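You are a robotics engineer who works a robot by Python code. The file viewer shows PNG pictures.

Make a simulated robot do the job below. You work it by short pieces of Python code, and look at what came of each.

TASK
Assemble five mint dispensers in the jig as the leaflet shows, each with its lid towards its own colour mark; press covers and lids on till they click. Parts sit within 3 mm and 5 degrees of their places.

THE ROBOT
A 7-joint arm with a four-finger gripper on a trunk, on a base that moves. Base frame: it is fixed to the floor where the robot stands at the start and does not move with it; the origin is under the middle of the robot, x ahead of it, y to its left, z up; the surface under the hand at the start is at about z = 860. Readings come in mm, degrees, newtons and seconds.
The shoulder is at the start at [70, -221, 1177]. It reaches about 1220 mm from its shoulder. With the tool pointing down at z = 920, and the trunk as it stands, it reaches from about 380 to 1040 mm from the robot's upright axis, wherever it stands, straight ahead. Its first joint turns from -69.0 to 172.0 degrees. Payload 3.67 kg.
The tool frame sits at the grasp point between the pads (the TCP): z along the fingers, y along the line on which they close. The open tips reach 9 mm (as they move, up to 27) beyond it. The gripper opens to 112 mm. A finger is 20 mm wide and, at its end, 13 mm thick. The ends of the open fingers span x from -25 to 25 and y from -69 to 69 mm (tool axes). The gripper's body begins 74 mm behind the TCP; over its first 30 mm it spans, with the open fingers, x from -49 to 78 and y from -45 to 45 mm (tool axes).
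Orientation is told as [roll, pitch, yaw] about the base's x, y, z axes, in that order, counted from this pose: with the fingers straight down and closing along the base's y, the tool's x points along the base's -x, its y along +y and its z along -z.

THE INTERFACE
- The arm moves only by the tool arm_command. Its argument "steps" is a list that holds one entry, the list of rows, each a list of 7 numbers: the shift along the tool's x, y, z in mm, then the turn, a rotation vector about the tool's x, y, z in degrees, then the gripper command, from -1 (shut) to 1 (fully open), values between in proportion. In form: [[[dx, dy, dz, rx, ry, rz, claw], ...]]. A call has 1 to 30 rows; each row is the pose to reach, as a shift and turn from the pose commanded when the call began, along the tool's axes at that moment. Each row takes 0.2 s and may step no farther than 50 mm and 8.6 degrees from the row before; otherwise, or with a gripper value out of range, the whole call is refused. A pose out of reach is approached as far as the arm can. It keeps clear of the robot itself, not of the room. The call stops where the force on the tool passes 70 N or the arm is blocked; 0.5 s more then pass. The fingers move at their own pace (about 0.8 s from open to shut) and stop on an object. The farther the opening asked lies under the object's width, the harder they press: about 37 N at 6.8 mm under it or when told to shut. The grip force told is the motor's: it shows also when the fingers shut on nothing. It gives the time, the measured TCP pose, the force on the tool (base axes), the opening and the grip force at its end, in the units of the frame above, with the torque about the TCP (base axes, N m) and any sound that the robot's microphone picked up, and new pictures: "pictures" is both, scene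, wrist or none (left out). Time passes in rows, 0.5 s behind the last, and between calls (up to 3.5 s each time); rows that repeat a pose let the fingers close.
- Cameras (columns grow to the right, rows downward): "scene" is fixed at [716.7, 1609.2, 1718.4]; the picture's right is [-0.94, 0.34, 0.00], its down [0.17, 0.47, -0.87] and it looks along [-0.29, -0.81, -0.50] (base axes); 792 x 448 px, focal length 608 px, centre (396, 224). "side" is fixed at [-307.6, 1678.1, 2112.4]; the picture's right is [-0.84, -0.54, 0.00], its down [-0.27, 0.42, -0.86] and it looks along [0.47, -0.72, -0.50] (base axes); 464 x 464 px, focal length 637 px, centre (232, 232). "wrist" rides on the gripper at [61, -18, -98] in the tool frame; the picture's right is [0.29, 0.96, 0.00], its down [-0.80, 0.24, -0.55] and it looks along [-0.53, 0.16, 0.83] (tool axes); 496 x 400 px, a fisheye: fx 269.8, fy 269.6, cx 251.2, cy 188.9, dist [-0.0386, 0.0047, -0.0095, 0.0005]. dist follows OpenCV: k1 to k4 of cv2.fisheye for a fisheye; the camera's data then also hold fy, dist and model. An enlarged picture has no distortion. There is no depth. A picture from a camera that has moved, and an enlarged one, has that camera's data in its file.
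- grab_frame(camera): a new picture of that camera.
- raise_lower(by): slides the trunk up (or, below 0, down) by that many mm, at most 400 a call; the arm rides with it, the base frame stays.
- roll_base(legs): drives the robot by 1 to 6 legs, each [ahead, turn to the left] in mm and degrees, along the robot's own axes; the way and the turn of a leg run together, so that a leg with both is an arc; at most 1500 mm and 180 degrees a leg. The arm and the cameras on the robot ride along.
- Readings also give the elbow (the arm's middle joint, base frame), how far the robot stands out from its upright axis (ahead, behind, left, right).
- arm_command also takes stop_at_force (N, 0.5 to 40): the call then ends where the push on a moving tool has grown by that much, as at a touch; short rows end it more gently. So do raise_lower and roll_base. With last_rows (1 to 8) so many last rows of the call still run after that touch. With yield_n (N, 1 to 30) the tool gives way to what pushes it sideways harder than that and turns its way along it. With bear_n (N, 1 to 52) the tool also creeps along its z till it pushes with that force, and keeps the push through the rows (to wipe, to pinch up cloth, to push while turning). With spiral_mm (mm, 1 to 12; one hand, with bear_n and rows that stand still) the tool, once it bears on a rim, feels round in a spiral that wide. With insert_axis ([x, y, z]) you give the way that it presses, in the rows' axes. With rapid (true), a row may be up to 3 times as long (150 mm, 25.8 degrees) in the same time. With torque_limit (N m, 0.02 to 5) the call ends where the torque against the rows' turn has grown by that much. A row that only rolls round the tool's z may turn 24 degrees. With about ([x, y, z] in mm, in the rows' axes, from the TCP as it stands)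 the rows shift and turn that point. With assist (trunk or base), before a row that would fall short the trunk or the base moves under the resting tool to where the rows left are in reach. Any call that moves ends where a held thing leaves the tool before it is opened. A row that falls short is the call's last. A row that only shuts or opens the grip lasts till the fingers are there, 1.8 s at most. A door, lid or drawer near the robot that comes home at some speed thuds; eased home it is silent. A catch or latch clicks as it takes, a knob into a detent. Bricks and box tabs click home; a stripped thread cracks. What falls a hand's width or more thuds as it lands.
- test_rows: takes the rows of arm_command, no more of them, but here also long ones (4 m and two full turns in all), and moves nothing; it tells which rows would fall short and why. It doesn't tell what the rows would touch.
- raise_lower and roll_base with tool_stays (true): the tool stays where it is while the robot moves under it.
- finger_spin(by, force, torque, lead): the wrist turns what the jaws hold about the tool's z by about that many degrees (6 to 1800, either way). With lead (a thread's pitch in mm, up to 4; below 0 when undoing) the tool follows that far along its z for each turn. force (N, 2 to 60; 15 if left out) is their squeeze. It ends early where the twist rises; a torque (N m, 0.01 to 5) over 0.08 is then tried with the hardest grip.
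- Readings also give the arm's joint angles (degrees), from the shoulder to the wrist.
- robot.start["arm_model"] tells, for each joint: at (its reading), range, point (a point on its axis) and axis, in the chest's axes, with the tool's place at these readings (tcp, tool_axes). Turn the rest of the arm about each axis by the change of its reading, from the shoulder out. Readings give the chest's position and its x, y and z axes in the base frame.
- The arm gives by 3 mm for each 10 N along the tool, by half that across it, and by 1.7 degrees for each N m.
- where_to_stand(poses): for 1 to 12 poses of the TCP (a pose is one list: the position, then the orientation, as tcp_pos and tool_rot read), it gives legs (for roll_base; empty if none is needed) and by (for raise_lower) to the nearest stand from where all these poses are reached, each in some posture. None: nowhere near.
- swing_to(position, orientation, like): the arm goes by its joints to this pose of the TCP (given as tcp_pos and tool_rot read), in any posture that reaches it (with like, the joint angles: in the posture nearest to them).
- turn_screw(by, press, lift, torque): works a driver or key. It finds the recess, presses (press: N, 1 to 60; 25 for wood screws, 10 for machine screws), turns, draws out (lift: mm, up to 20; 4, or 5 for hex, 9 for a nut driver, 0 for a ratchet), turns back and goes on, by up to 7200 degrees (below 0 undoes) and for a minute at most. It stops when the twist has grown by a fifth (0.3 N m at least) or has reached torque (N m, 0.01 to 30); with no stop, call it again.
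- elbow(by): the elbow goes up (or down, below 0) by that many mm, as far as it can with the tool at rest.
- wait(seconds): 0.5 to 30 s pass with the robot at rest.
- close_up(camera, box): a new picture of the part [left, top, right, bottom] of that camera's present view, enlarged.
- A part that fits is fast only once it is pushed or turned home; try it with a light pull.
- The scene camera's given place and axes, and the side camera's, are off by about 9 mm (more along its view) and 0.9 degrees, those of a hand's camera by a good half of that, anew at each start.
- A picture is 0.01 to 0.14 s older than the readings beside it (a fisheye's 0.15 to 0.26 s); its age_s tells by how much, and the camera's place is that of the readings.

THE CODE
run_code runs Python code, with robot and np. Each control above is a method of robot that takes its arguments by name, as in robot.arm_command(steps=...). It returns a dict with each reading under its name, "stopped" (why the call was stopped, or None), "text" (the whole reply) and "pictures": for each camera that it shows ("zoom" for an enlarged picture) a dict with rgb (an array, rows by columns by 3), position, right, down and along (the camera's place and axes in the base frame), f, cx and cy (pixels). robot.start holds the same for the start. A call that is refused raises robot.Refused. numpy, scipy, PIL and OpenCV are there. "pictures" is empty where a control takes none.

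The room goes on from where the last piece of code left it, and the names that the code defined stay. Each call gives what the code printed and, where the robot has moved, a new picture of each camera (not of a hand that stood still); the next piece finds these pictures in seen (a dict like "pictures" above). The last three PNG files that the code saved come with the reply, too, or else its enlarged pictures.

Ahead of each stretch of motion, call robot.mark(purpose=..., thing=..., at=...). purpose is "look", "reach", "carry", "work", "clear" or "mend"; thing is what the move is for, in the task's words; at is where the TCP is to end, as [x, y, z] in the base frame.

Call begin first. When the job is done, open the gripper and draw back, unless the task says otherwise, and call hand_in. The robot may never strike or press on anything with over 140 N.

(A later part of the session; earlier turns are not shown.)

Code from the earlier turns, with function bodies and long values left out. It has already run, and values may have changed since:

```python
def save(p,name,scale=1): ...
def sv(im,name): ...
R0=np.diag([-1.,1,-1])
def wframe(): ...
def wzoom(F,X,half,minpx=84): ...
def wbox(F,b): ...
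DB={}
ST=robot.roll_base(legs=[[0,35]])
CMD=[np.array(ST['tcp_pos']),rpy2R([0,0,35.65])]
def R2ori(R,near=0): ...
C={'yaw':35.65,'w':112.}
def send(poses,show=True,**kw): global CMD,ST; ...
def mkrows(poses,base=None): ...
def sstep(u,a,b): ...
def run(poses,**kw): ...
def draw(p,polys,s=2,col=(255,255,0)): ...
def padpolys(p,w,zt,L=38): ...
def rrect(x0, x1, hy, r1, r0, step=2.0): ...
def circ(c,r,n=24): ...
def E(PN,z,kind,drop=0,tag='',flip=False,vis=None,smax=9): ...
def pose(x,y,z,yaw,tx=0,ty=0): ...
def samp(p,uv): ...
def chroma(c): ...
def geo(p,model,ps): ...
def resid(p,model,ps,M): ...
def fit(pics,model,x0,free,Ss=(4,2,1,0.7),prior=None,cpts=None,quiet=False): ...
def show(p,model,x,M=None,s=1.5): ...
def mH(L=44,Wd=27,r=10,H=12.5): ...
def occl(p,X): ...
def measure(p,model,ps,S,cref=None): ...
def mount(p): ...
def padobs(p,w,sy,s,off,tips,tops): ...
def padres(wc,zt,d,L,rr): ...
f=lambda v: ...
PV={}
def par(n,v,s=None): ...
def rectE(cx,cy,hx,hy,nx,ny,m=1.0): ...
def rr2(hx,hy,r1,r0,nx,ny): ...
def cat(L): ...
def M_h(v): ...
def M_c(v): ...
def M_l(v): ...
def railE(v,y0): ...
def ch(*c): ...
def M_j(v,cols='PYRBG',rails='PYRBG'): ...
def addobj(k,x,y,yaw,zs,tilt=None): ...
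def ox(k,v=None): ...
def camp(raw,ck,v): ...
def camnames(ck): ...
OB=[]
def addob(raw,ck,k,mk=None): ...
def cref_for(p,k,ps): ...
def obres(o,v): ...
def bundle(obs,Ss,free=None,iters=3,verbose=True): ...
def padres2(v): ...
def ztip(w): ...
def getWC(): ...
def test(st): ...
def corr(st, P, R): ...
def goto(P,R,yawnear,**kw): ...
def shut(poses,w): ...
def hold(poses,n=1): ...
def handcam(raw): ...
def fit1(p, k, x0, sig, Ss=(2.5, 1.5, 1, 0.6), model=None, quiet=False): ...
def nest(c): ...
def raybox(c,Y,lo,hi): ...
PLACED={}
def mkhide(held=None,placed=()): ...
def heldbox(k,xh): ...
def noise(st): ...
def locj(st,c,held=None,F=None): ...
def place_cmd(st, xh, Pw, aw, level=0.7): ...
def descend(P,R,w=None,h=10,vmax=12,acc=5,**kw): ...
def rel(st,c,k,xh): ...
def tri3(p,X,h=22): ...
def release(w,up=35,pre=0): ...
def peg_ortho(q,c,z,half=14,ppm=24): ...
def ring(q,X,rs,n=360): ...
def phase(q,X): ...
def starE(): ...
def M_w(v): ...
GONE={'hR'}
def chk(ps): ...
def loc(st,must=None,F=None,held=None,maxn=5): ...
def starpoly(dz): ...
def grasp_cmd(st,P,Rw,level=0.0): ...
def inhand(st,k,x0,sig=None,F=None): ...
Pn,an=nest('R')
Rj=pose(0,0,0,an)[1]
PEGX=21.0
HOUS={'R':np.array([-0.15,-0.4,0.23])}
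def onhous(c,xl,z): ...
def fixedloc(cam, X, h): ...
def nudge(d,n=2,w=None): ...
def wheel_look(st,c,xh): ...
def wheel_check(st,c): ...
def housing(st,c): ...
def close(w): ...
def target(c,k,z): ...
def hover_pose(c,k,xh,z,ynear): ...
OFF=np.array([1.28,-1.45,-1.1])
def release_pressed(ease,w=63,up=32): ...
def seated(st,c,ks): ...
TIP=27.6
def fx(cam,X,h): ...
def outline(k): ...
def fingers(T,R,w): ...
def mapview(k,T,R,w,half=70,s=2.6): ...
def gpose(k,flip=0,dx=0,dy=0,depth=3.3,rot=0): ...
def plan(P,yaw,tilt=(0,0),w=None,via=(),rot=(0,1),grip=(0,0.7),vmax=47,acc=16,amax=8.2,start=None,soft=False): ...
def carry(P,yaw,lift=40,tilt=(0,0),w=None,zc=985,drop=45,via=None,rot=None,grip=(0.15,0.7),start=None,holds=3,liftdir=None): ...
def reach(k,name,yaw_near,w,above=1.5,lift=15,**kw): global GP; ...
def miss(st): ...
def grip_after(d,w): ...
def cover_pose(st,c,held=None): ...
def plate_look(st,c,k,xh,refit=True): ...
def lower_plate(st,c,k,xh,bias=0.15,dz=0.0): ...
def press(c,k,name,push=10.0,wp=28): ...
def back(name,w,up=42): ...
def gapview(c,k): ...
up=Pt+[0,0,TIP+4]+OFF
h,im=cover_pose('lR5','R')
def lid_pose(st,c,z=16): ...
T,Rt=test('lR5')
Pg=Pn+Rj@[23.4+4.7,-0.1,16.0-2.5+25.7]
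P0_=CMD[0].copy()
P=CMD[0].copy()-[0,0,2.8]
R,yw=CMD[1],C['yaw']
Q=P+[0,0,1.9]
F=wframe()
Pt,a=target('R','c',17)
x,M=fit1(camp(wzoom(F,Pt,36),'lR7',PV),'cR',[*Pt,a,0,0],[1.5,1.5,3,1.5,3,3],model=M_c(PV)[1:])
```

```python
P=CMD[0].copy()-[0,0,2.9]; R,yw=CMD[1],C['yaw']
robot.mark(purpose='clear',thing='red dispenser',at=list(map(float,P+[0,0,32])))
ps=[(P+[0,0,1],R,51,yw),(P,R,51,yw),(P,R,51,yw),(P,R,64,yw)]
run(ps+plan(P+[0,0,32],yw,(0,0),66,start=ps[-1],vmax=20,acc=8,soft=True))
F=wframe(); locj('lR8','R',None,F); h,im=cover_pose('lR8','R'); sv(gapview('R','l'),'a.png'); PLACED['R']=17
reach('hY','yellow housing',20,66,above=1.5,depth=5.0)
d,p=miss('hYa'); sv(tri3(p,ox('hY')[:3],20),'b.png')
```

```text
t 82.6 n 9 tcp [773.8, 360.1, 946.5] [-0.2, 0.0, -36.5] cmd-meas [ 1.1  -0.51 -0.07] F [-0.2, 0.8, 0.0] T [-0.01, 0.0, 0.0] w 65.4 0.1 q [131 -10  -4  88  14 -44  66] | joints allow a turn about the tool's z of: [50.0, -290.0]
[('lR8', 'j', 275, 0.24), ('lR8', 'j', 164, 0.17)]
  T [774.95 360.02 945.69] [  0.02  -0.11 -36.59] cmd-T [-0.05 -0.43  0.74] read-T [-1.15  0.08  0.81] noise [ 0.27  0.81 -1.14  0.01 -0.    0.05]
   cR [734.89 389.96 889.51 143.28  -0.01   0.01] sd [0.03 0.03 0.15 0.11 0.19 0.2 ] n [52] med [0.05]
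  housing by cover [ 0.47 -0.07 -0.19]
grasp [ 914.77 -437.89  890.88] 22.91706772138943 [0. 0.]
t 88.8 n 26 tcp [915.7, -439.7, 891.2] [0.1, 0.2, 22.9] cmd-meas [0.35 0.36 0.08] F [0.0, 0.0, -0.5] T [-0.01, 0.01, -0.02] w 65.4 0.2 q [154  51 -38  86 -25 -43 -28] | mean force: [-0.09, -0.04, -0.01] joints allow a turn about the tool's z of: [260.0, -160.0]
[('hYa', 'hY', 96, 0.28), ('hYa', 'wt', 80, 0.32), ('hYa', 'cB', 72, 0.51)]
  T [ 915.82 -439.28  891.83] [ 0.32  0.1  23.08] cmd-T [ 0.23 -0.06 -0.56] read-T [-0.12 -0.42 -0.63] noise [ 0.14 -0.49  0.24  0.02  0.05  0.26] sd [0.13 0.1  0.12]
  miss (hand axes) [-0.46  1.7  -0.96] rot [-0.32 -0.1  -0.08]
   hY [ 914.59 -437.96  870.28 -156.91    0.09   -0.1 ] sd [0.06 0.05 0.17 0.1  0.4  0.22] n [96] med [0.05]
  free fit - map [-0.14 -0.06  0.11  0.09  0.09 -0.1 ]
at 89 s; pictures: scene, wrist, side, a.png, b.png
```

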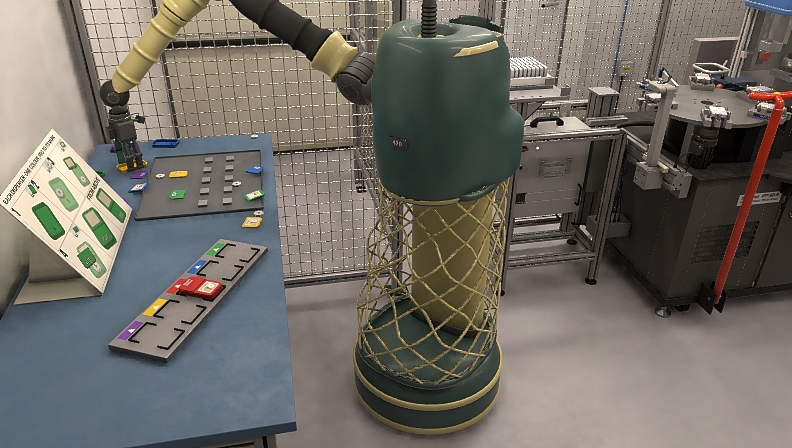

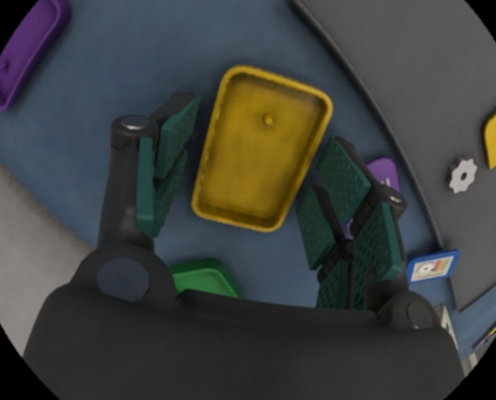

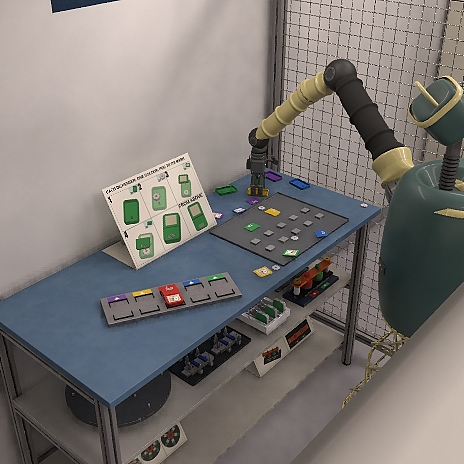

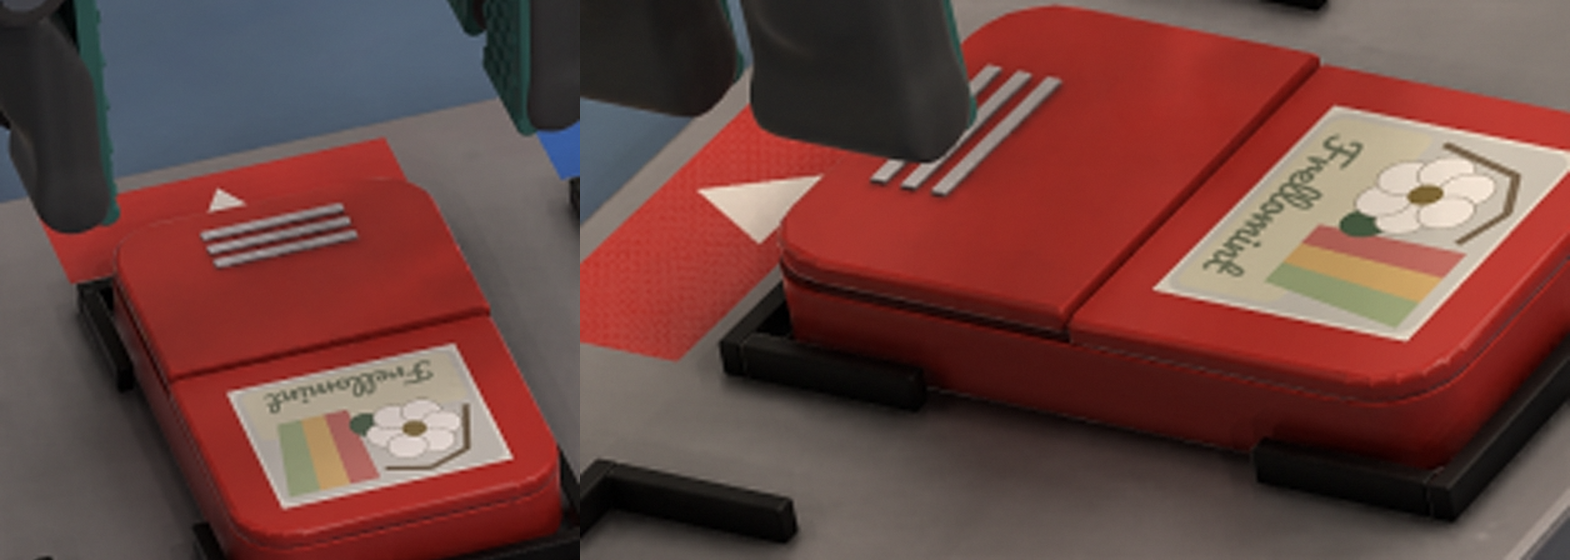

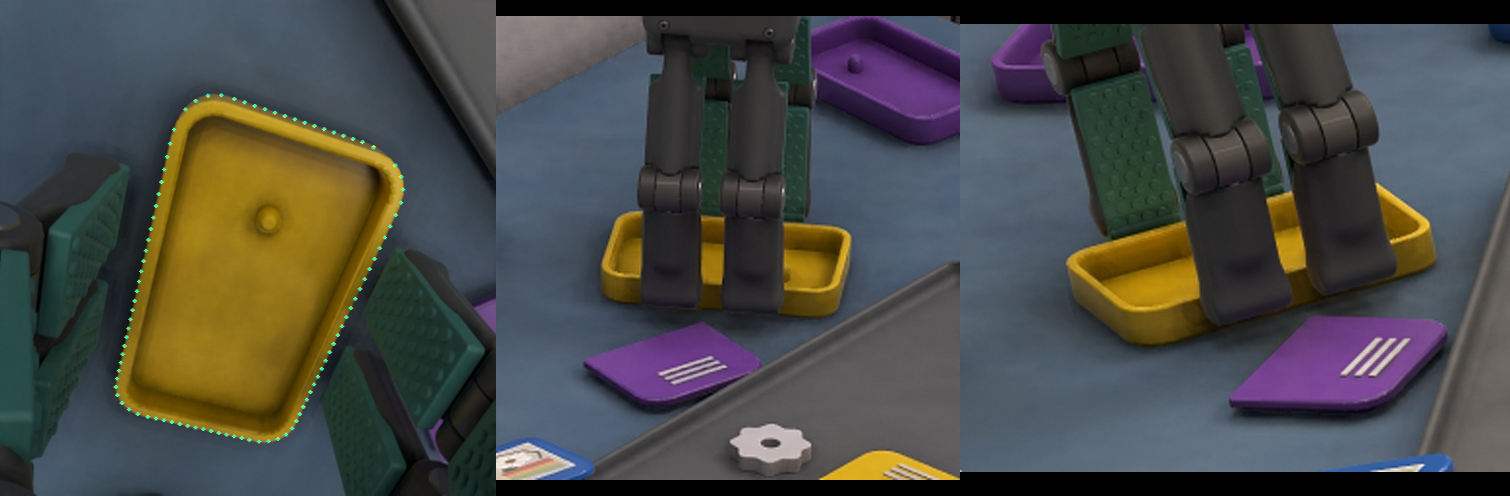

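```python
print(ST['chest position'],ST['chest axes'],ST['robot x, y, heading'])
run(close(49)); GONE.add('hY')
xh,im,p=inhand('hYb','hY',[0,0,-21.5,180,0,0])
assert abs(ST['grip_width']-54)<1 and abs(xh[2]+21.3)<2
def carry_housing(c,name,xh,ynear,**kw):
    Pn,an=nest(c); yw=an-xh[3]; yw=ynear+(yw-ynear+180)%360-180
    P=Pn+[0,0,12.1+8]-pose(0,0,0,yw)[1]@xh[:3]+OFF
    ps=chk(carry(P,yw,**kw)); robot.mark(purpose='carry',thing=name,at=list(map(float,P-OFF-[0,0,8]))); run(ps)
def housing_look(st,c,xh):
    x2,im,p=inhand(st,'h'+c,xh,[1,.3,1,1,1,1]); locj(st,c,heldbox('h',x2),DB[st]['F']); e=rel(st,c,'h'+c,x2)
    p2=dict(p); p2['rgb']=im; sv(tri3(p2,nest(c)[0]+[0,0,10],20),'a.png'); return x2,e
OFF=np.array([1.0,-1.2,-0.6])
carry_housing('Y','yellow housing',xh,143)
xh,e=housing_look('nY1','Y',xh)
```

```text
[5.5, -9.3, 1178.7] [[0.8133, 0.5818, -0.0003], [-0.5818, 0.8133, 0.0094], [0.0057, -0.0075, 1.0]] [2.8, -2.4, 35.4]
t 90.2 n 1 tcp [914.7, -437.8, 892.7] [-0.1, -0.1, 22.9] cmd-meas [ 1.35 -1.54 -1.42] F [-1.9, 0.3, -0.3] T [0.01, -0.02, 0.0] w 53.9 22.3 q [155  50 -39  87 -25 -42 -27] | mean force: [0.16, 0.0, -0.08] joints allow a turn about the tool's z of: [260.0, -160.0]
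   hY [ -1.4   -0.03 -19.49 180.05  -0.46  -0.31] sd [0.05 0.08 0.17 0.12 0.33 0.24] n [54] med [0.08]
t 96.7 n 29 tcp [801.5, 446.9, 915.2] [0.0, -0.1, 143.3] cmd-meas [-0.16 -2.1  -1.87] F [0.2, 0.1, 0.1] T [-0.03, 0.02, -0.04] w 53.9 22.3 q [117   9  29  72 -37 -56 -78] | mean force: [-0.03, -0.21, -0.12] joints allow a turn about the tool's z of: [250.0, -100.0]
   hY [ -1.51  -0.08 -19.39 180.06  -0.52  -0.36] sd [0.05 0.08 0.16 0.12 0.32 0.23] n [54] med [0.08]
[('nY1', 'j', 258, 0.22), ('nY1', 'j', 156, 0.18), ('nY1', 'j', 55, 0.28)]
  T [799.9  448.25 914.29] [  0.21  -0.18 143.28] cmd-T [ 1.44 -3.44 -0.96] read-T [ 1.6  -1.35  0.91] noise [-0.78  0.82  0.54  0.02  0.03  0.01]
  in nest frame [-1.64  1.52 20.55  0.31  0.53 -0.12]
at 97 s; pictures: scene, wrist, side, a.png
```

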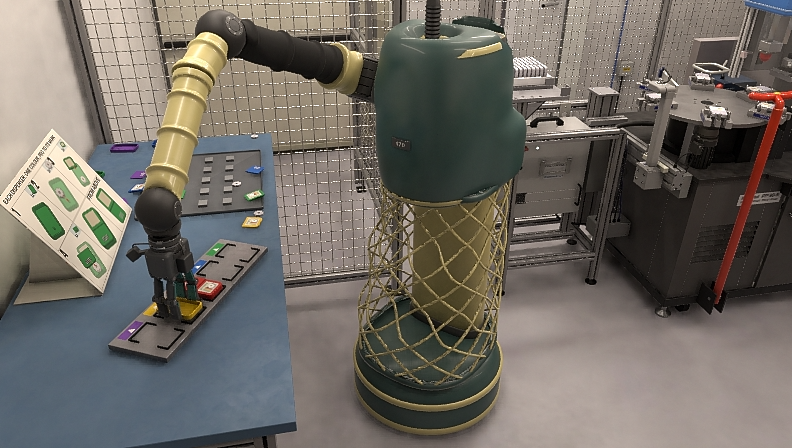

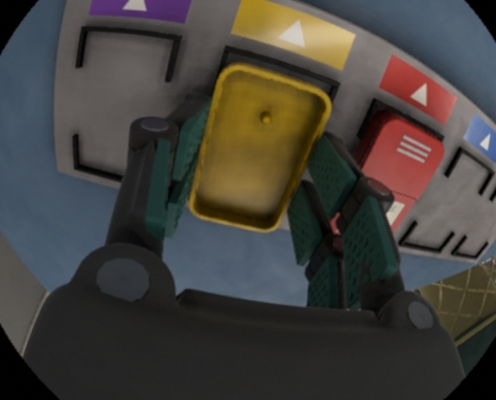

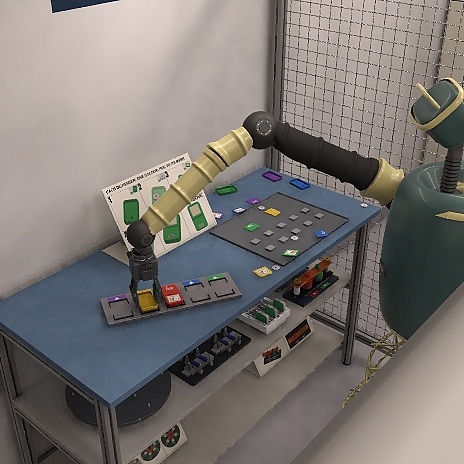

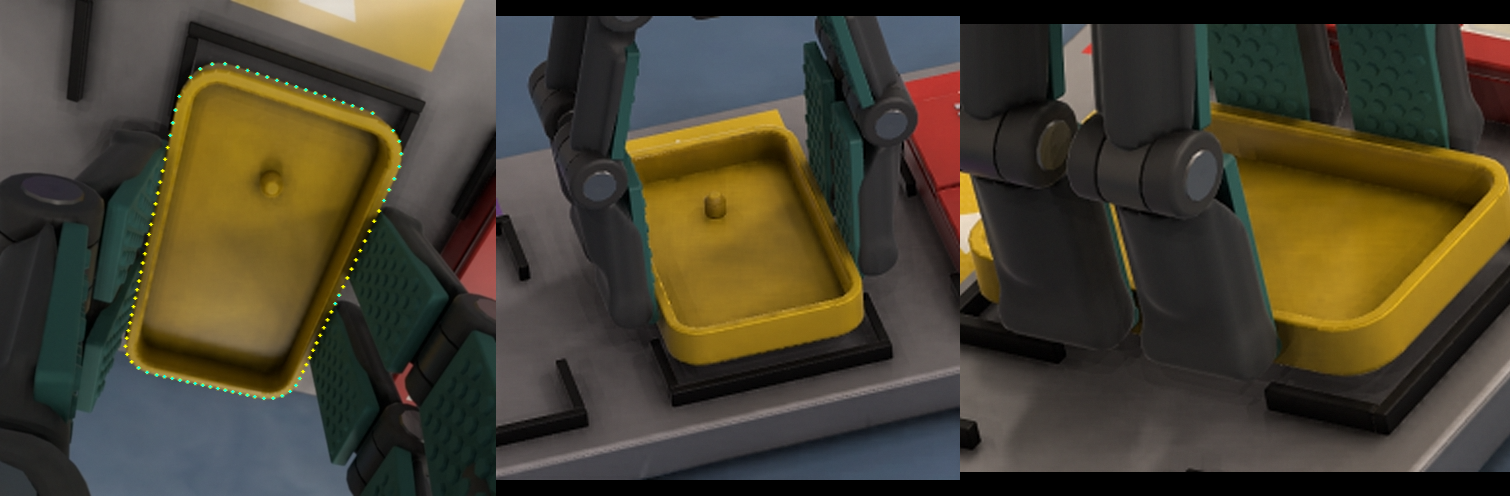

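```python
print(ST['chest position'],ST['chest axes'][2])
OFFJ=np.array([1.3,-1.5,-0.9])
def settle_cmd(st,xh,Pw,aw,trust=0.2):
    P,R=place_cmd(st,xh,Pw,aw,level=0.0); T,Rt=test(st)
    return P+(OFFJ-(CMD[0]-T))*(1-trust)*[1,1,.5],R
def small(P,R,holds=3):
    P0_=CMD[0]; d=P-P0_; w,yw=C['w'],C['yaw']
    return [(P0_+d*[.6,.6,.35],R,w,yw),(P0_+d*[1,1,.8],R,w,yw)]+[(P,R,w,yw)]*(holds+1)
Pn,an=nest('Y'); P,R=settle_cmd('nY1',xh,Pn+[0,0,12.1+5.6],an); print(P-CMD[0])
run(small(P,R)); print(ST['chest position'],ST['chest axes'][2])
xh,e=housing_look('nY2','Y',xh)
```

```text
[-0.8, -0.8, 1176.3] [0.0004, -0.0001, 1.0]
[ 0.3  -0.64 -2.83]
t 98.0 n 6 tcp [800.6, 445.9, 911.2] [0.0, -0.1, 143.3] cmd-meas [ 1.04 -1.74 -0.7 ] F [-0.3, -0.3, -0.3] T [0.01, -0.01, 0.02] w 53.9 21.4 q [117   9  29  72 -37 -55 -78] | mean force: [-0.05, 0.03, 0.27] joints allow a turn about the tool's z of: [250.0, -100.0]
[-0.8, -0.8, 1176.3] [0.0004, -0.0001, 1.0]
   hY [ -1.42  -0.09 -19.38 180.08  -0.5   -0.23] sd [0.05 0.08 0.16 0.12 0.32 0.23] n [54] med [0.07]
[('nY2', 'j', 257, 0.21), ('nY2', 'j', 148, 0.18), ('nY2', 'j', 52, 0.3)]
  T [800.25 446.11 910.98] [  0.24  -0.19 143.27] cmd-T [ 1.4  -1.95 -0.48] read-T [ 0.35 -0.21  0.22] noise [ 0.32 -0.81 -0.8   0.    0.01  0.06]
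  in nest frame [-0.19  0.01 17.26  0.26  0.42 -0.12]
at 98 s; pictures: scene, wrist, side, a.png
```

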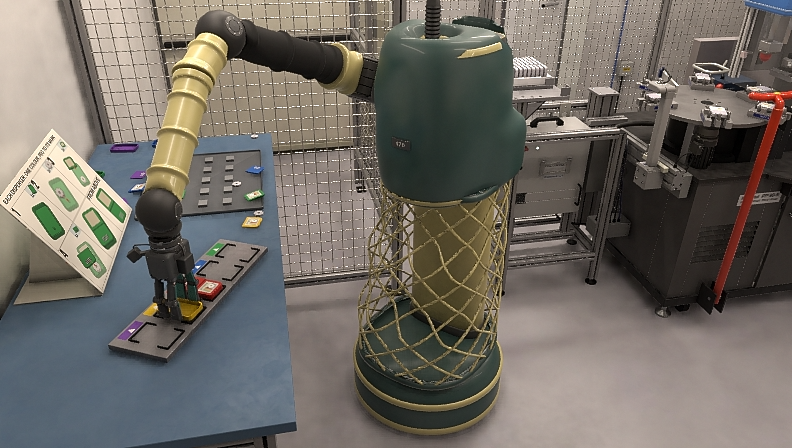

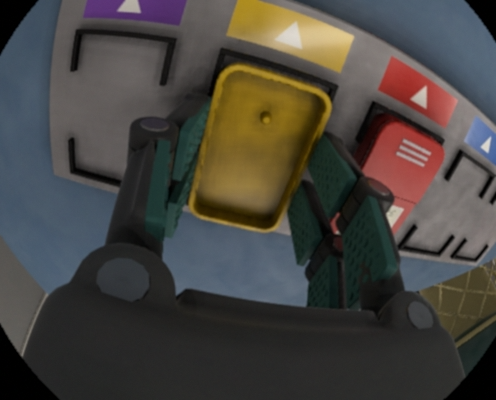

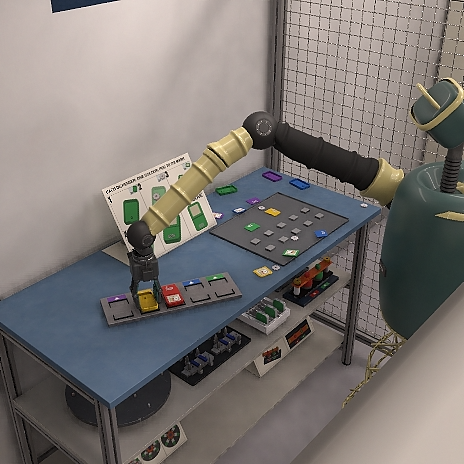

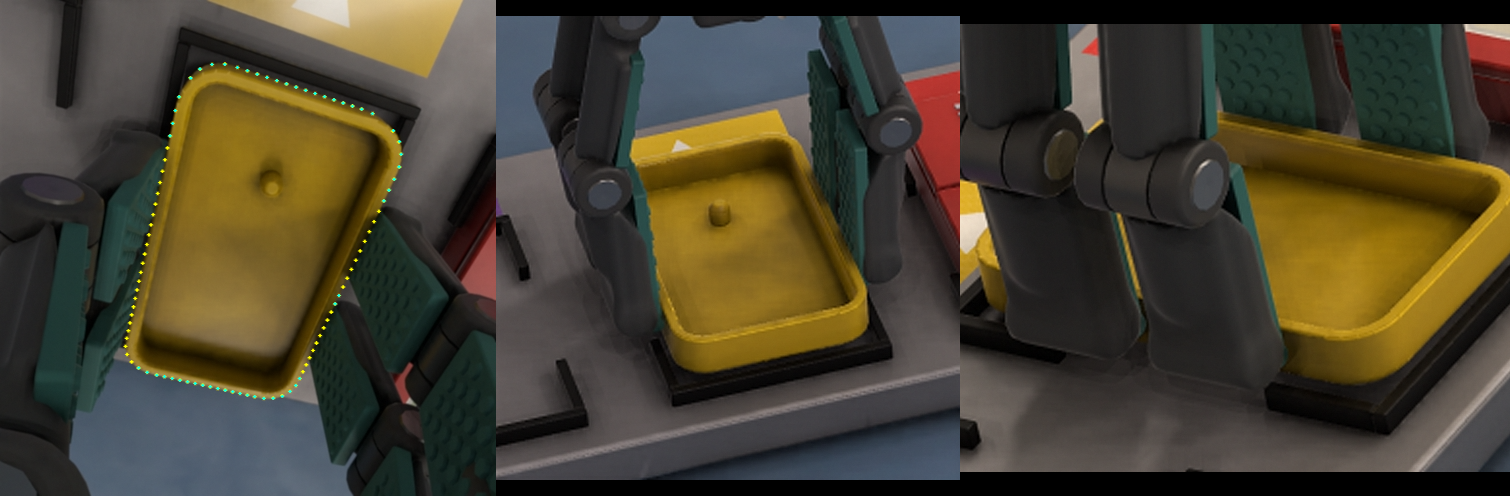

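```python
def lower_housing(st,c,xh,name,wnext=35):
    Pn,an=nest(c); P,R=place_cmd(st,xh,Pn+[0,0,12.1],an,level=0); P[:2]=CMD[0][:2]+.8*(P-CMD[0])[:2]; h=CMD[0][2]-P[2]; w,yw=C['w'],C['yaw']
    run([(P+[0,0,z],R,w,yw) for z in(h-.8,3,1,-.8,-.8,-.8,-.8)])
    x2,e=housing_look(st+'d',c,xh)
    ok=e[2]<13.3 and np.abs(e[:2]).max()<1
    if ok:
        robot.mark(purpose='clear',thing=name,at=list(map(float,CMD[0]-OFF+[0,0,32])))
        run(hold(release(64,32),2)); PLACED[c]=13; locj(st+'e',c); HOUS[c],q=housing(st+'e',c); sv(tri3(q,Pn+[0,0,10],20),'a.png')
    return ok
print(lower_housing('nY2','Y',xh,'yellow housing'))
ims=[mapview('wt',*gpose('wt',rot=r_),34) for r_ in(0,45,90,135)]+[mapview('w3',*gpose('w3',rot=r_),33) for r_ in(0,45,90,135)]
sv(np.vstack([np.hstack(ims[:4]),np.hstack(ims[4:])]),'b.png')
```

```text
t 99.5 n 7 tcp [800.7, 445.3, 907.2] [0.1, -0.1, 143.8] cmd-meas [ 1.06 -1.23 -2.65] F [0.0, -0.8, 2.4] T [-0.06, -0.06, 0.01] w 53.9 22.0 q [117   9  29  72 -38 -55 -78] | mean force: [0.2, -0.09, 3.32] joints allow a turn about the tool's z of: [250.0, -100.0]
   hY [ -0.9    0.04 -19.52 180.39  -0.46   0.45] sd [0.05 0.08 0.16 0.12 0.32 0.23] n [55] med [0.17]
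[('nY2d', 'j', 252, 0.21), ('nY2d', 'j', 143, 0.17), ('nY2d', 'j', 52, 0.32)]
  T [800.45 445.59 906.13] [  0.24  -0.05 143.75] cmd-T [ 1.31 -1.53 -1.58] read-T [ 0.25 -0.29  1.07] noise [ 1.   -0.09 -0.6  -0.    0.03  0.1 ]
  in nest frame [-0.19 -0.41 12.27  0.22 -0.4   0.67]
t 101.3 n 7 tcp [801.5, 445.2, 937.9] [0.1, -0.1, 143.8] cmd-meas [ 0.26 -1.13 -1.35] F [-0.1, -0.5, 0.3] T [0.02, 0.01, 0.02] w 63.2 0.1 q [119  10  29  73 -37 -57 -79] | mean force: [0.4, -0.29, 0.05] joints allow a turn about the tool's z of: [250.0, -100.0]
[('nY2e', 'j', 265, 0.18), ('nY2e', 'j', 184, 0.2), ('nY2e', 'j', 53, 0.31)]
  T [801.1  445.9  937.38] [  0.24  -0.04 143.75] cmd-T [ 0.65 -1.83 -0.84] read-T [ 0.4  -0.7   0.52] noise [-0.26 -0.56 -0.03 -0.01  0.05  0.07]
   hY [801.58 444.72 886.48 -36.13   0.07   0.01] sd [0.12 0.08 0.16 0.09 0.23 0.24] n [77] med [0.11]
  housing Y [ 0.36 -0.32  0.4 ] top 12.140610945717981
True
at 101 s; pictures: scene, wrist, side, a.png, b.png
```

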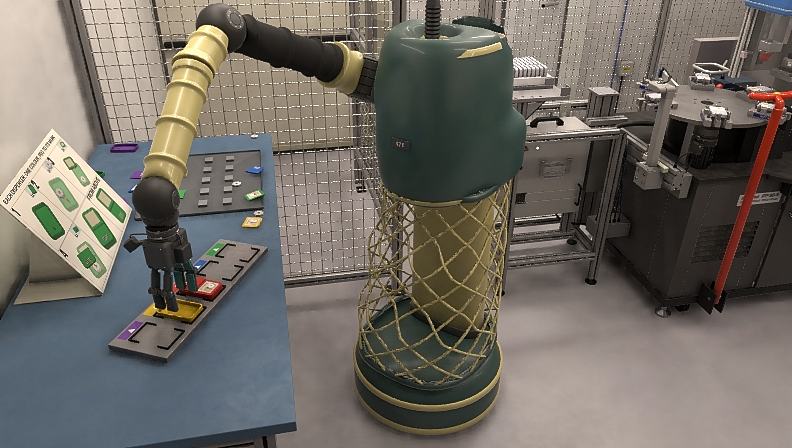

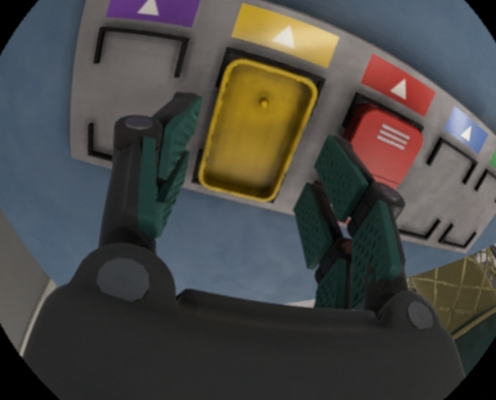

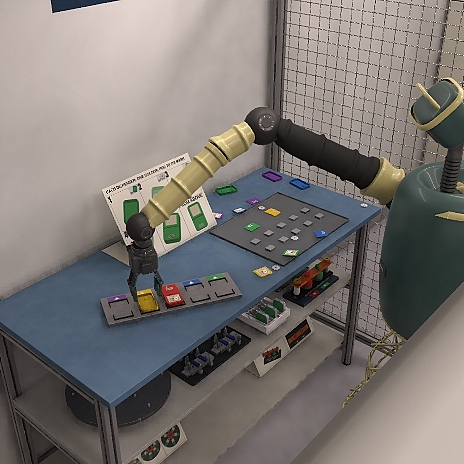

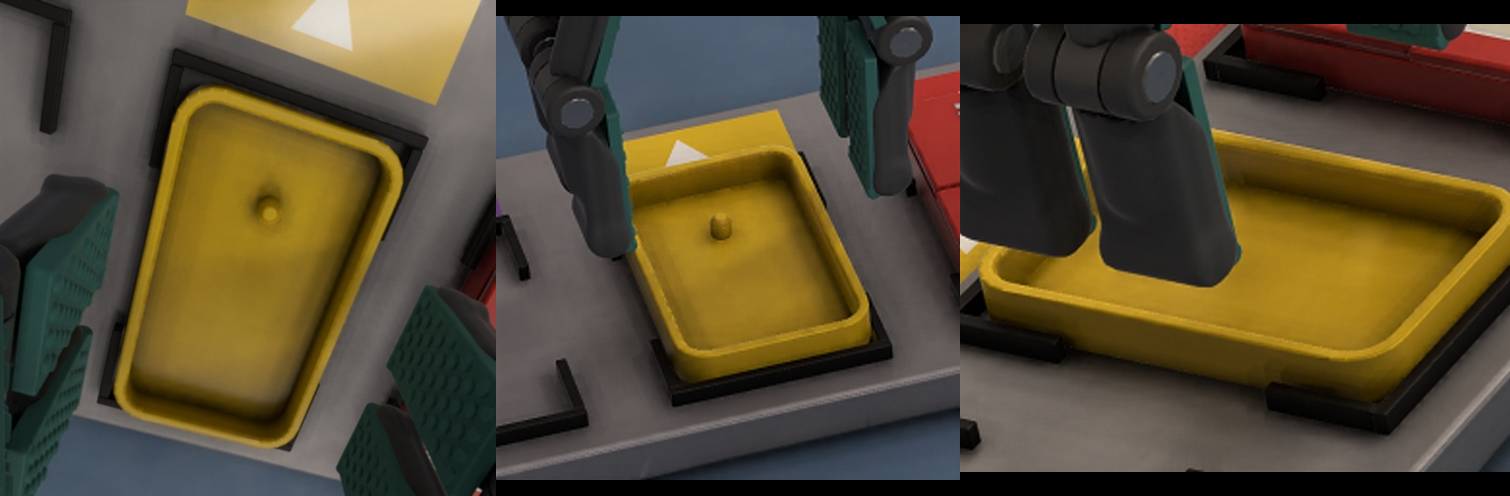

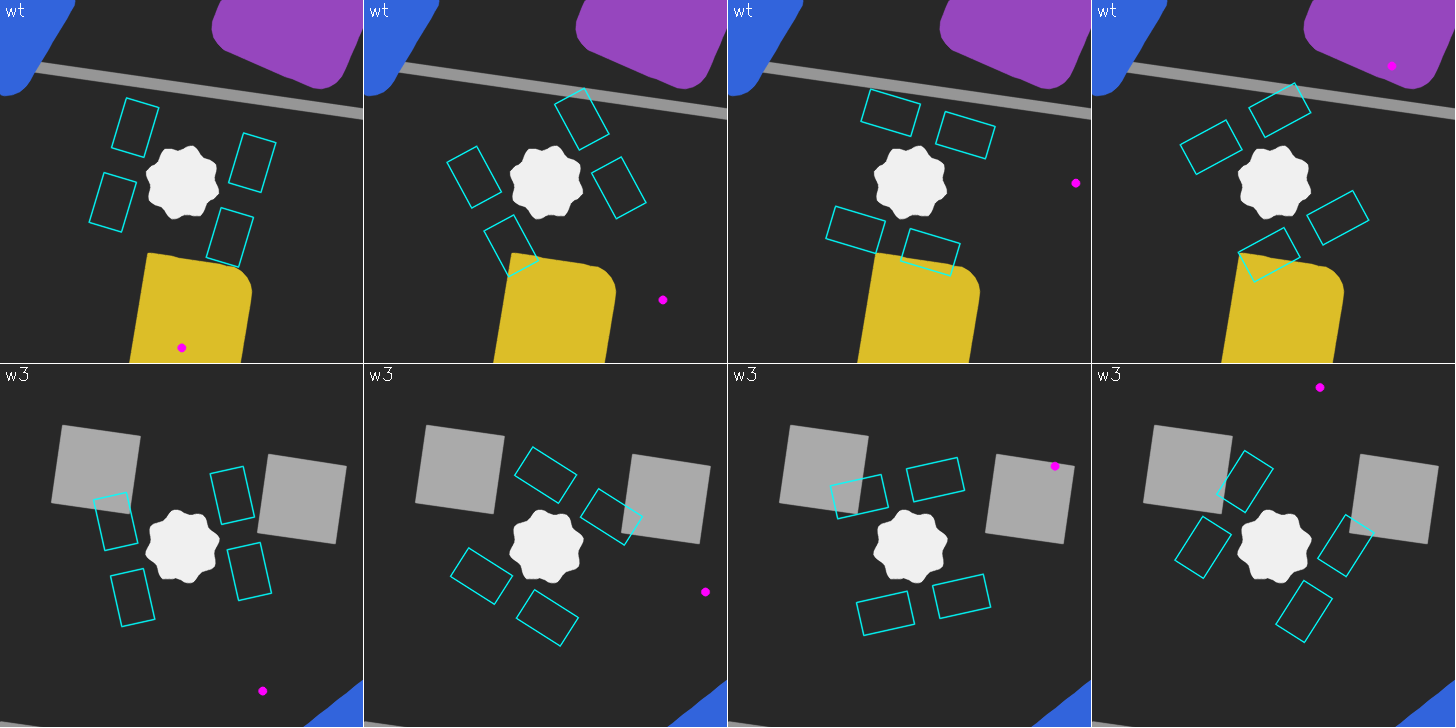

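```python
reach('wt','wheel',-10,35,above=5,depth=2.4,rot=6,dx=0.5); print(ST['chest position'],ST['chest axes'][2])
d,p=miss('wta'); sv(tri3(p,ox('wt')[:3]+[0,0,5],15),'a.png')
```

```text
grasp [ 827.58 -321.5   892.55] -10.678539243477871 [0. 0.]
t 107.2 n 28 tcp [828.2, -321.9, 899.9] [0.1, 0.2, -10.6] cmd-meas [ 0.38 -0.8  -2.95] F [-0.3, -0.3, -0.2] T [0.03, -0.02, -0.02] w 34.9 0.0 q [150  36 -40 105  -8 -30   1] | mean force: [-0.12, -0.04, 0.04] joints allow a turn about the tool's z of: [230.0, -210.0]
[-0.5, -1.3, 1176.5] [0.0005, -0.0005, 1.0]
[('wta', 'wt', 76, 0.38), ('wta', 'lY', 44, 0.6)]
  T [ 828.65 -321.97  897.09] [  0.24   0.03 -10.66] cmd-T [-0.07 -0.73 -0.14] read-T [-0.45  0.07  2.81] noise [ 0.34 -1.19 -1.85 -0.03 -0.04 -0.01] sd [0.15 0.16 0.08]
  miss (hand axes) [-1.14  0.26 -4.54] rot [-0.24 -0.03 -0.1 ]
   wt [ 827.01 -321.39  868.16  -17.13   -0.58   -0.07] sd [0.15 0.03 0.33 0.24 0.5  0.49] n [76] med [0.5]
  free fit - map [-0.07  0.02  0.11 -0.37 -0.58 -0.07]
at 107 s; pictures: scene, wrist, side, a.png
```

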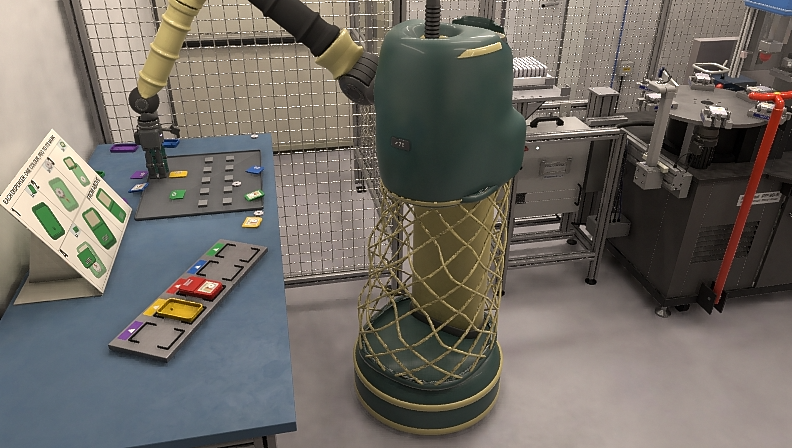

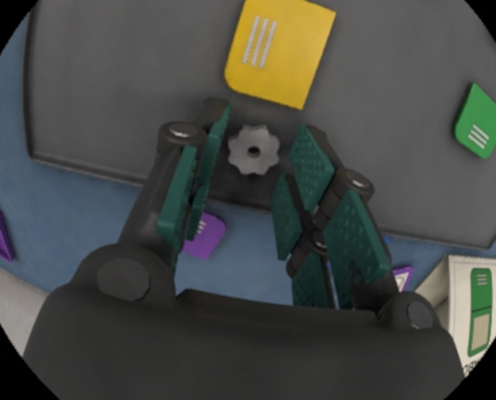

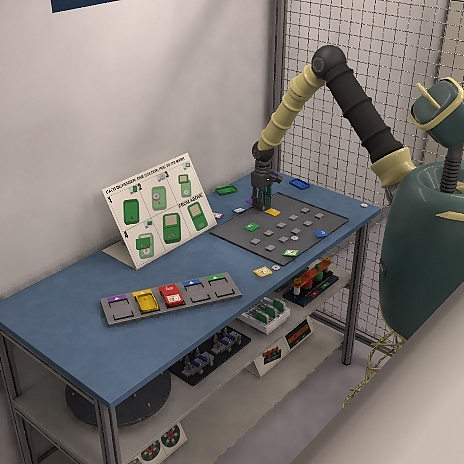

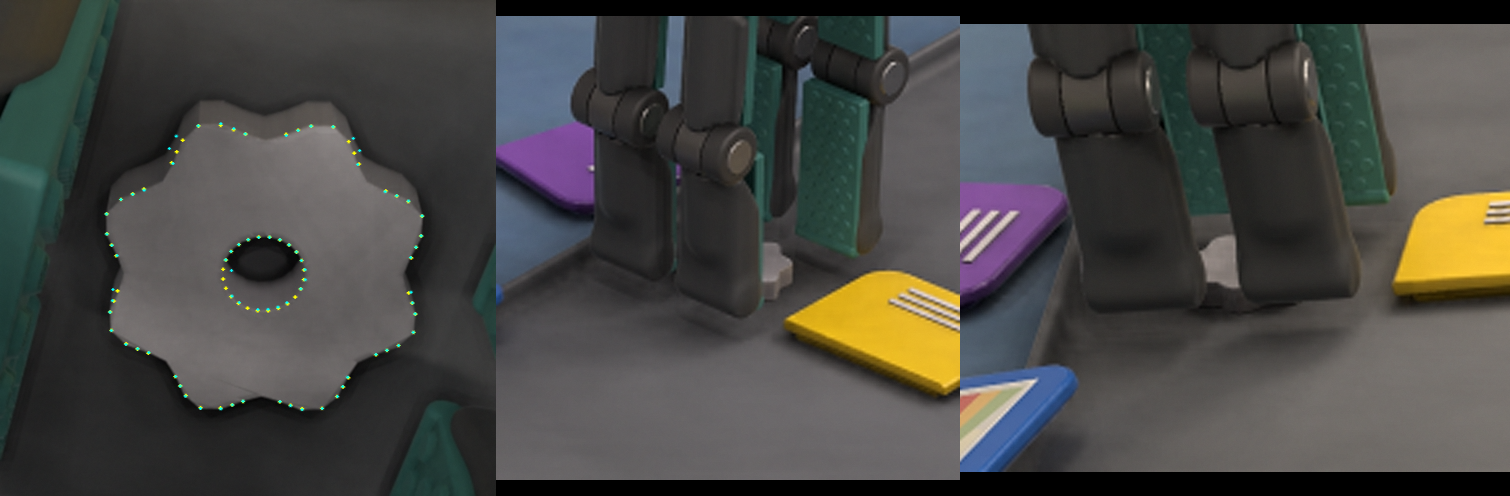

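```python
par('lY.x',770,15); par('lY.y',-316,15)
oy=[o for o in OB if o['k']=='lY' and o['ck']!='wta']
bundle(oy,(4,3,1.5,.7),free=lambda n:n.startswith('lY.')); print(ox('lY'))
for i in range(6): PV[f'wta.n{i}']=0
ob=[o for o in OB if o['ck']=='wta']
bundle(ob,(3,1.5,.7),free=lambda n:n.startswith('wta.n'))
bundle([o for o in OB if o['k'] in('lY','wt')],(.7,),free=lambda n:n.startswith(('wta.n','lY.','wt.')))
T,Rt=test('wta'); print(T,CMD[0]-T,noise('wta'),ox('lY'),ox('wt'))
print([(o['ck'],o['k'],len(o['M'])) for o in OB if o['k'][0] in 'hcl' and o['k'] not in GONE and 'M' in o and len(o['M'])<80])
sv(np.hstack([show(camp(ob[1]['raw'],'wta',PV),M_l(PV),ox('lY'),ob[1]['M'],1)[:364],mapview('wt',*gpose('wt',rot=6,dx=.5),34),mapview('lY',*gpose('lY',dx=4.8),62)]),'a.png')
```

```text
[('s', 'lY', 110, 0.26), ('side', 'lY', 107, 0.3), ('scene', 'lY', 74, 0.32)]
[ 771.21 -316.45  867.93  -99.43    0.      0.  ]
[('wta', 'wt', 76, 0.38), ('wta', 'lY', 110, 0.46)]
[('s', 'wt', 80, 0.09), ('s', 'lY', 110, 0.27), ('side', 'lY', 107, 0.29), ('scene', 'lY', 74, 0.3), ('side', 'wt', 80, 0.16), ('scene', 'wt', 80, 0.21), ('hYa', 'wt', 80, 0.32), ('wta', 'wt', 76, 0.4), ('wta', 'lY', 110, 0.45)]
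[ 828.65 -321.96  897.08] [-0.06 -0.74 -0.13] [ 0.33 -1.19 -1.87 -0.03 -0.05 -0.02] [ 771.25 -316.46  867.93  -99.41    0.      0.  ] [ 827.08 -321.41  868.05  -16.76    0.      0.  ]
[('scene', 'lY', 74), ('scene', 'hP', 45), ('side', 'hG', 63), ('lRa', 'cP', 50), ('hYa', 'cB', 72)]
at 107 s; pictures: a.png
```

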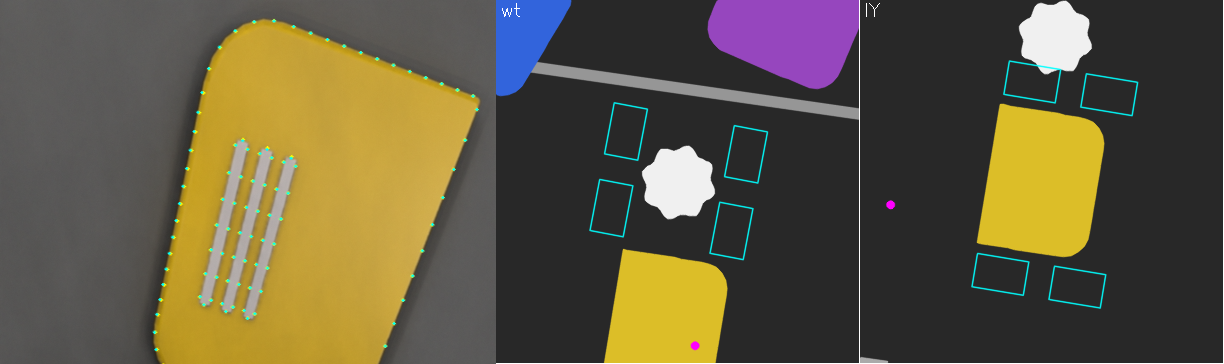

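```python
def finish_wheel_grasp(k,dz):
    kk,flip,g=GP; Tg,Rg=gpose(kk,flip,**g); T,Rt=test(k+'a'); d=Tg-T
    P=CMD[0]+np.r_[(d[:2]+(Tg+OFF-CMD[0])[:2])/2,dz]
    run(small(P,CMD[1])); d,p=miss(k+'b'); return d,p
d,p=finish_wheel_grasp('wt',-4.9)
def grip_wheel(k,d,a0):
    run(grip_after([0,0,d[2]] if abs(d[2])>.6 else [0,0,0],19)); GONE.add(k)
    x,im,p=inhand(k+'c',k,[0,0,-24.5,a0,0,0],[.5,.3,1,4,1,1]); p2=dict(p); p2['rgb']=im; sv(tri3(p2,ox(k)[:3]+[0,0,5],13),'a.png'); return x
if np.abs(d).max()<2: xh=grip_wheel('wt',d,0)
```

```text
t 108.4 n 6 tcp [827.3, -320.6, 893.1] [0.1, 0.2, -10.6] cmd-meas [ 0.74 -1.87 -1.05] F [0.7, -0.5, 0.0] T [0.0, 0.01, 0.0] w 34.9 0.1 q [150  36 -40 105  -8 -30   1] | mean force: [0.1, -0.18, -0.14] joints allow a turn about the tool's z of: [230.0, -210.0]
[('wtb', 'wt', 76, 0.49), ('wtb', 'lY', 110, 0.48)]
  T [ 827.64 -321.44  892.22] [  0.16   0.03 -10.63] cmd-T [ 0.39 -1.03 -0.17] read-T [-0.34  0.84  0.88] noise [-0.23 -1.05  0.9  -0.01 -0.07 -0.03] sd [0.15 0.15 0.09]
  miss (hand axes) [-0.07 -0.07  0.33] rot [-0.16 -0.03 -0.19]
   wt [ 827.1  -321.39  867.96  -17.08   -0.5    -0.02] sd [0.16 0.03 0.32 0.25 0.49 0.47] n [78] med [0.51]
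  free fit - map [ 0.02  0.01 -0.09 -0.26 -0.5  -0.02]
t 109.5 n 1 tcp [827.6, -321.0, 893.3] [0.2, 0.2, -10.6] cmd-meas [ 0.44 -1.47 -1.25] F [1.1, 0.1, 1.5] T [0.01, 0.0, -0.02] w 24.6 21.7 q [150  36 -40 105  -8 -30   1] | mean force: [-0.08, 0.14, 0.47] joints allow a turn about the tool's z of: [230.0, -210.0]
   wt [ -0.31  -0.1  -24.74  -3.14  -0.1   -0.77] sd [0.18 0.08 0.38 0.25 0.47 0.47] n [49] med [0.38]
at 110 s; pictures: scene, wrist, side, a.png
```

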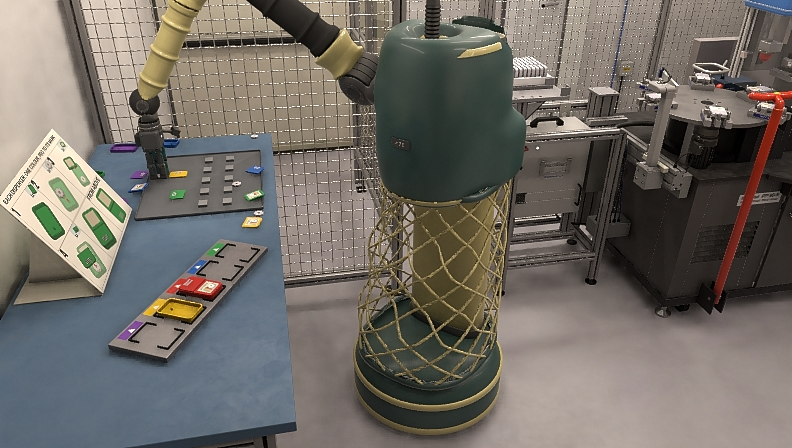

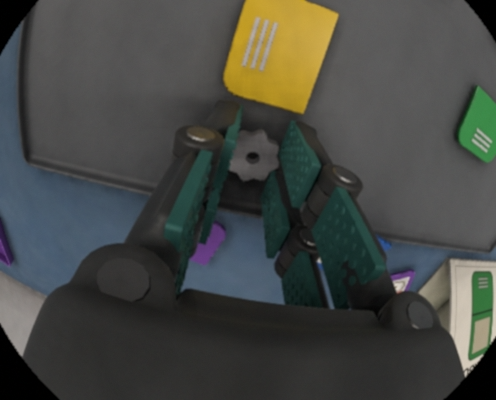

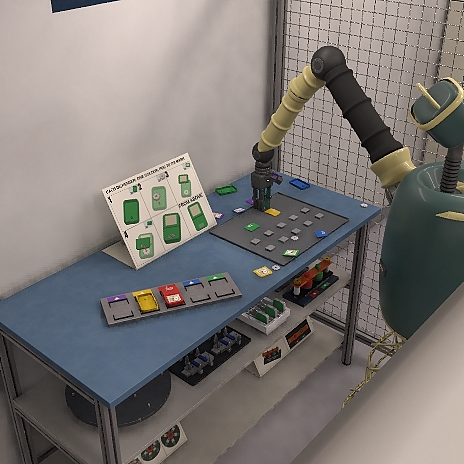

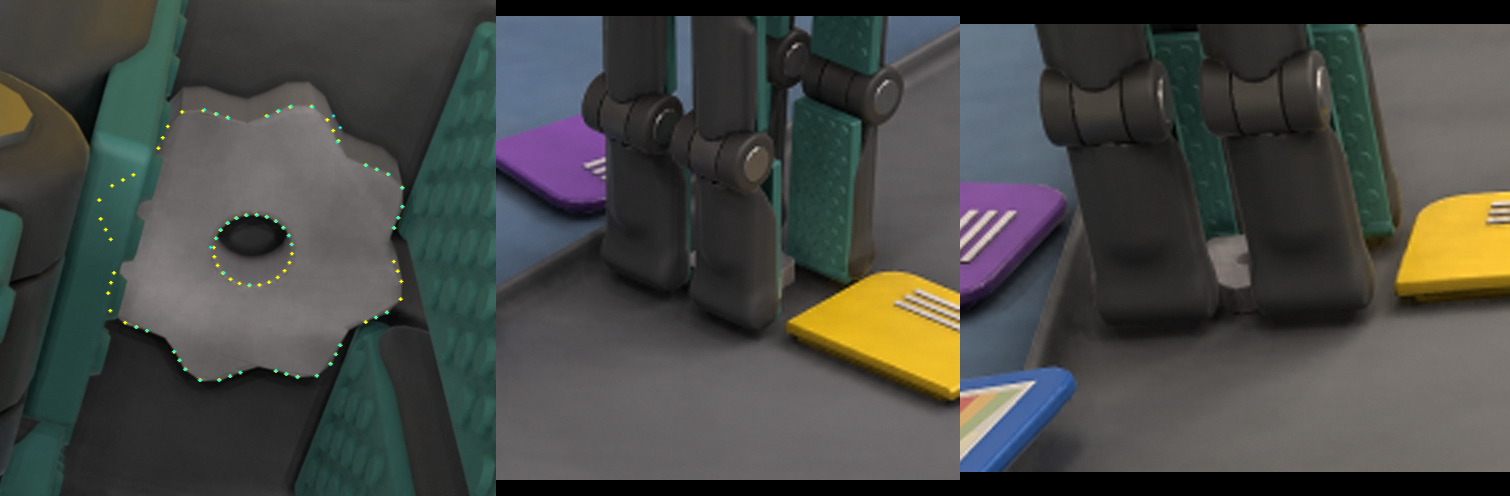

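```python
def carry_wheel(c,xh,ynear,**kw):
    Pp,ap=onhous(c,PEGX,40.2); yw=ynear+(ap-ynear+90)%180-90
    P=Pp+[0,0,4.5]-pose(0,0,0,yw)[1]@[xh[0],xh[1],0]+OFFJ
    ps=chk(carry(P,yw,**kw)); robot.mark(purpose='carry',thing='wheel',at=list(map(float,Pp))); run(ps)
def wheel_down(st,c,xh,trust=0.2):
    T,Rt=test(st); Pp,ap=onhous(c,PEGX,40.2); hole=T+Rt@R0@(xh[:3]-[0,0,6])
    d=np.r_[(Pp-hole)[:2],Pp[2]-T[2]]+(OFFJ-(CMD[0]-T))*(1-trust)*[1,1,.5]; print('  shift',d)
    run(small(CMD[0]+d,CMD[1]))
xh=np.array([-0.3,-0.1,-24.6,-3.1,0,0])
carry_wheel('Y',xh,-36)
x2,im,p=inhand('wY1','wt',xh,[.3,.2,.2,3,.3,.3]); locj('wY1','Y',heldbox('w',xh),DB['wY1']['F']); rel('wY1','Y','wt',x2)
assert np.abs(x2-xh)[:3].max()<.7
xh=np.r_[(xh[:3]+x2[:3])/2,x2[3],0,0]
wheel_down('wY1','Y',xh)
d,p2=wheel_look('wY2','Y',xh); sv(np.hstack([tri3(p2,onhous('Y',PEGX,12)[0],14)]),'a.png'); sv(im,'b.png')
```

```text
t 114.8 n 26 tcp [820.1, 431.4, 919.6] [0.2, 0.2, -36.0] cmd-meas [ 0.04 -0.66 -1.46] F [0.2, 0.7, 0.5] T [-0.02, -0.02, 0.04] w 24.6 21.8 q [122 -13  -8  72  18 -52  67] | mean force: [0.19, 0.17, -0.12] joints allow a turn about the tool's z of: [110.0, -280.0]
   wt [ -0.31  -0.22 -24.57  -2.98   0.1   -0.25] sd [0.09 0.04 0.17 0.26 0.27 0.23] n [43] med [0.68]
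[('wY1', 'j', 155, 0.24), ('wY1', 'j', 79, 0.23)]
  T [819.73 431.83 918.46] [  0.19   0.12 -35.98] cmd-T [ 0.42 -1.08 -0.32] read-T [ 0.37 -0.43  1.14] noise [-0.64  1.02  0.13 -0.01  0.03  0.02]
  in nest frame [22.25 -0.02 19.55  0.29 -0.11 -2.43]
  shift [-0.14  0.01 -4.15]
t 116.1 n 6 tcp [819.0, 430.7, 915.2] [0.2, 0.2, -36.0] cmd-meas [ 1.    0.05 -1.21] F [-0.3, -0.7, -0.2] T [0.0, 0.0, 0.0] w 24.6 21.9 q [122 -13  -8  72  18 -51  67] | mean force: [-0.27, 0.18, 0.08] joints allow a turn about the tool's z of: [110.0, -280.0]
[('wY2', 'j', 144, 0.25), ('wY2', 'j', 78, 0.26)]
  T [818.79 431.15 914.7 ] [  0.18   0.14 -36.  ] cmd-T [ 1.21 -0.39 -0.71] read-T [ 0.21 -0.45  0.5 ] noise [-0.62 -0.64 -0.71 -0.06  0.03  0.02]
  in nest frame [21.9  -1.07 15.77  0.17  0.15 -2.45]
  peg - hole [-0.53  0.88 -1.07]
at 116 s; pictures: scene, wrist, side, a.png, b.png
```

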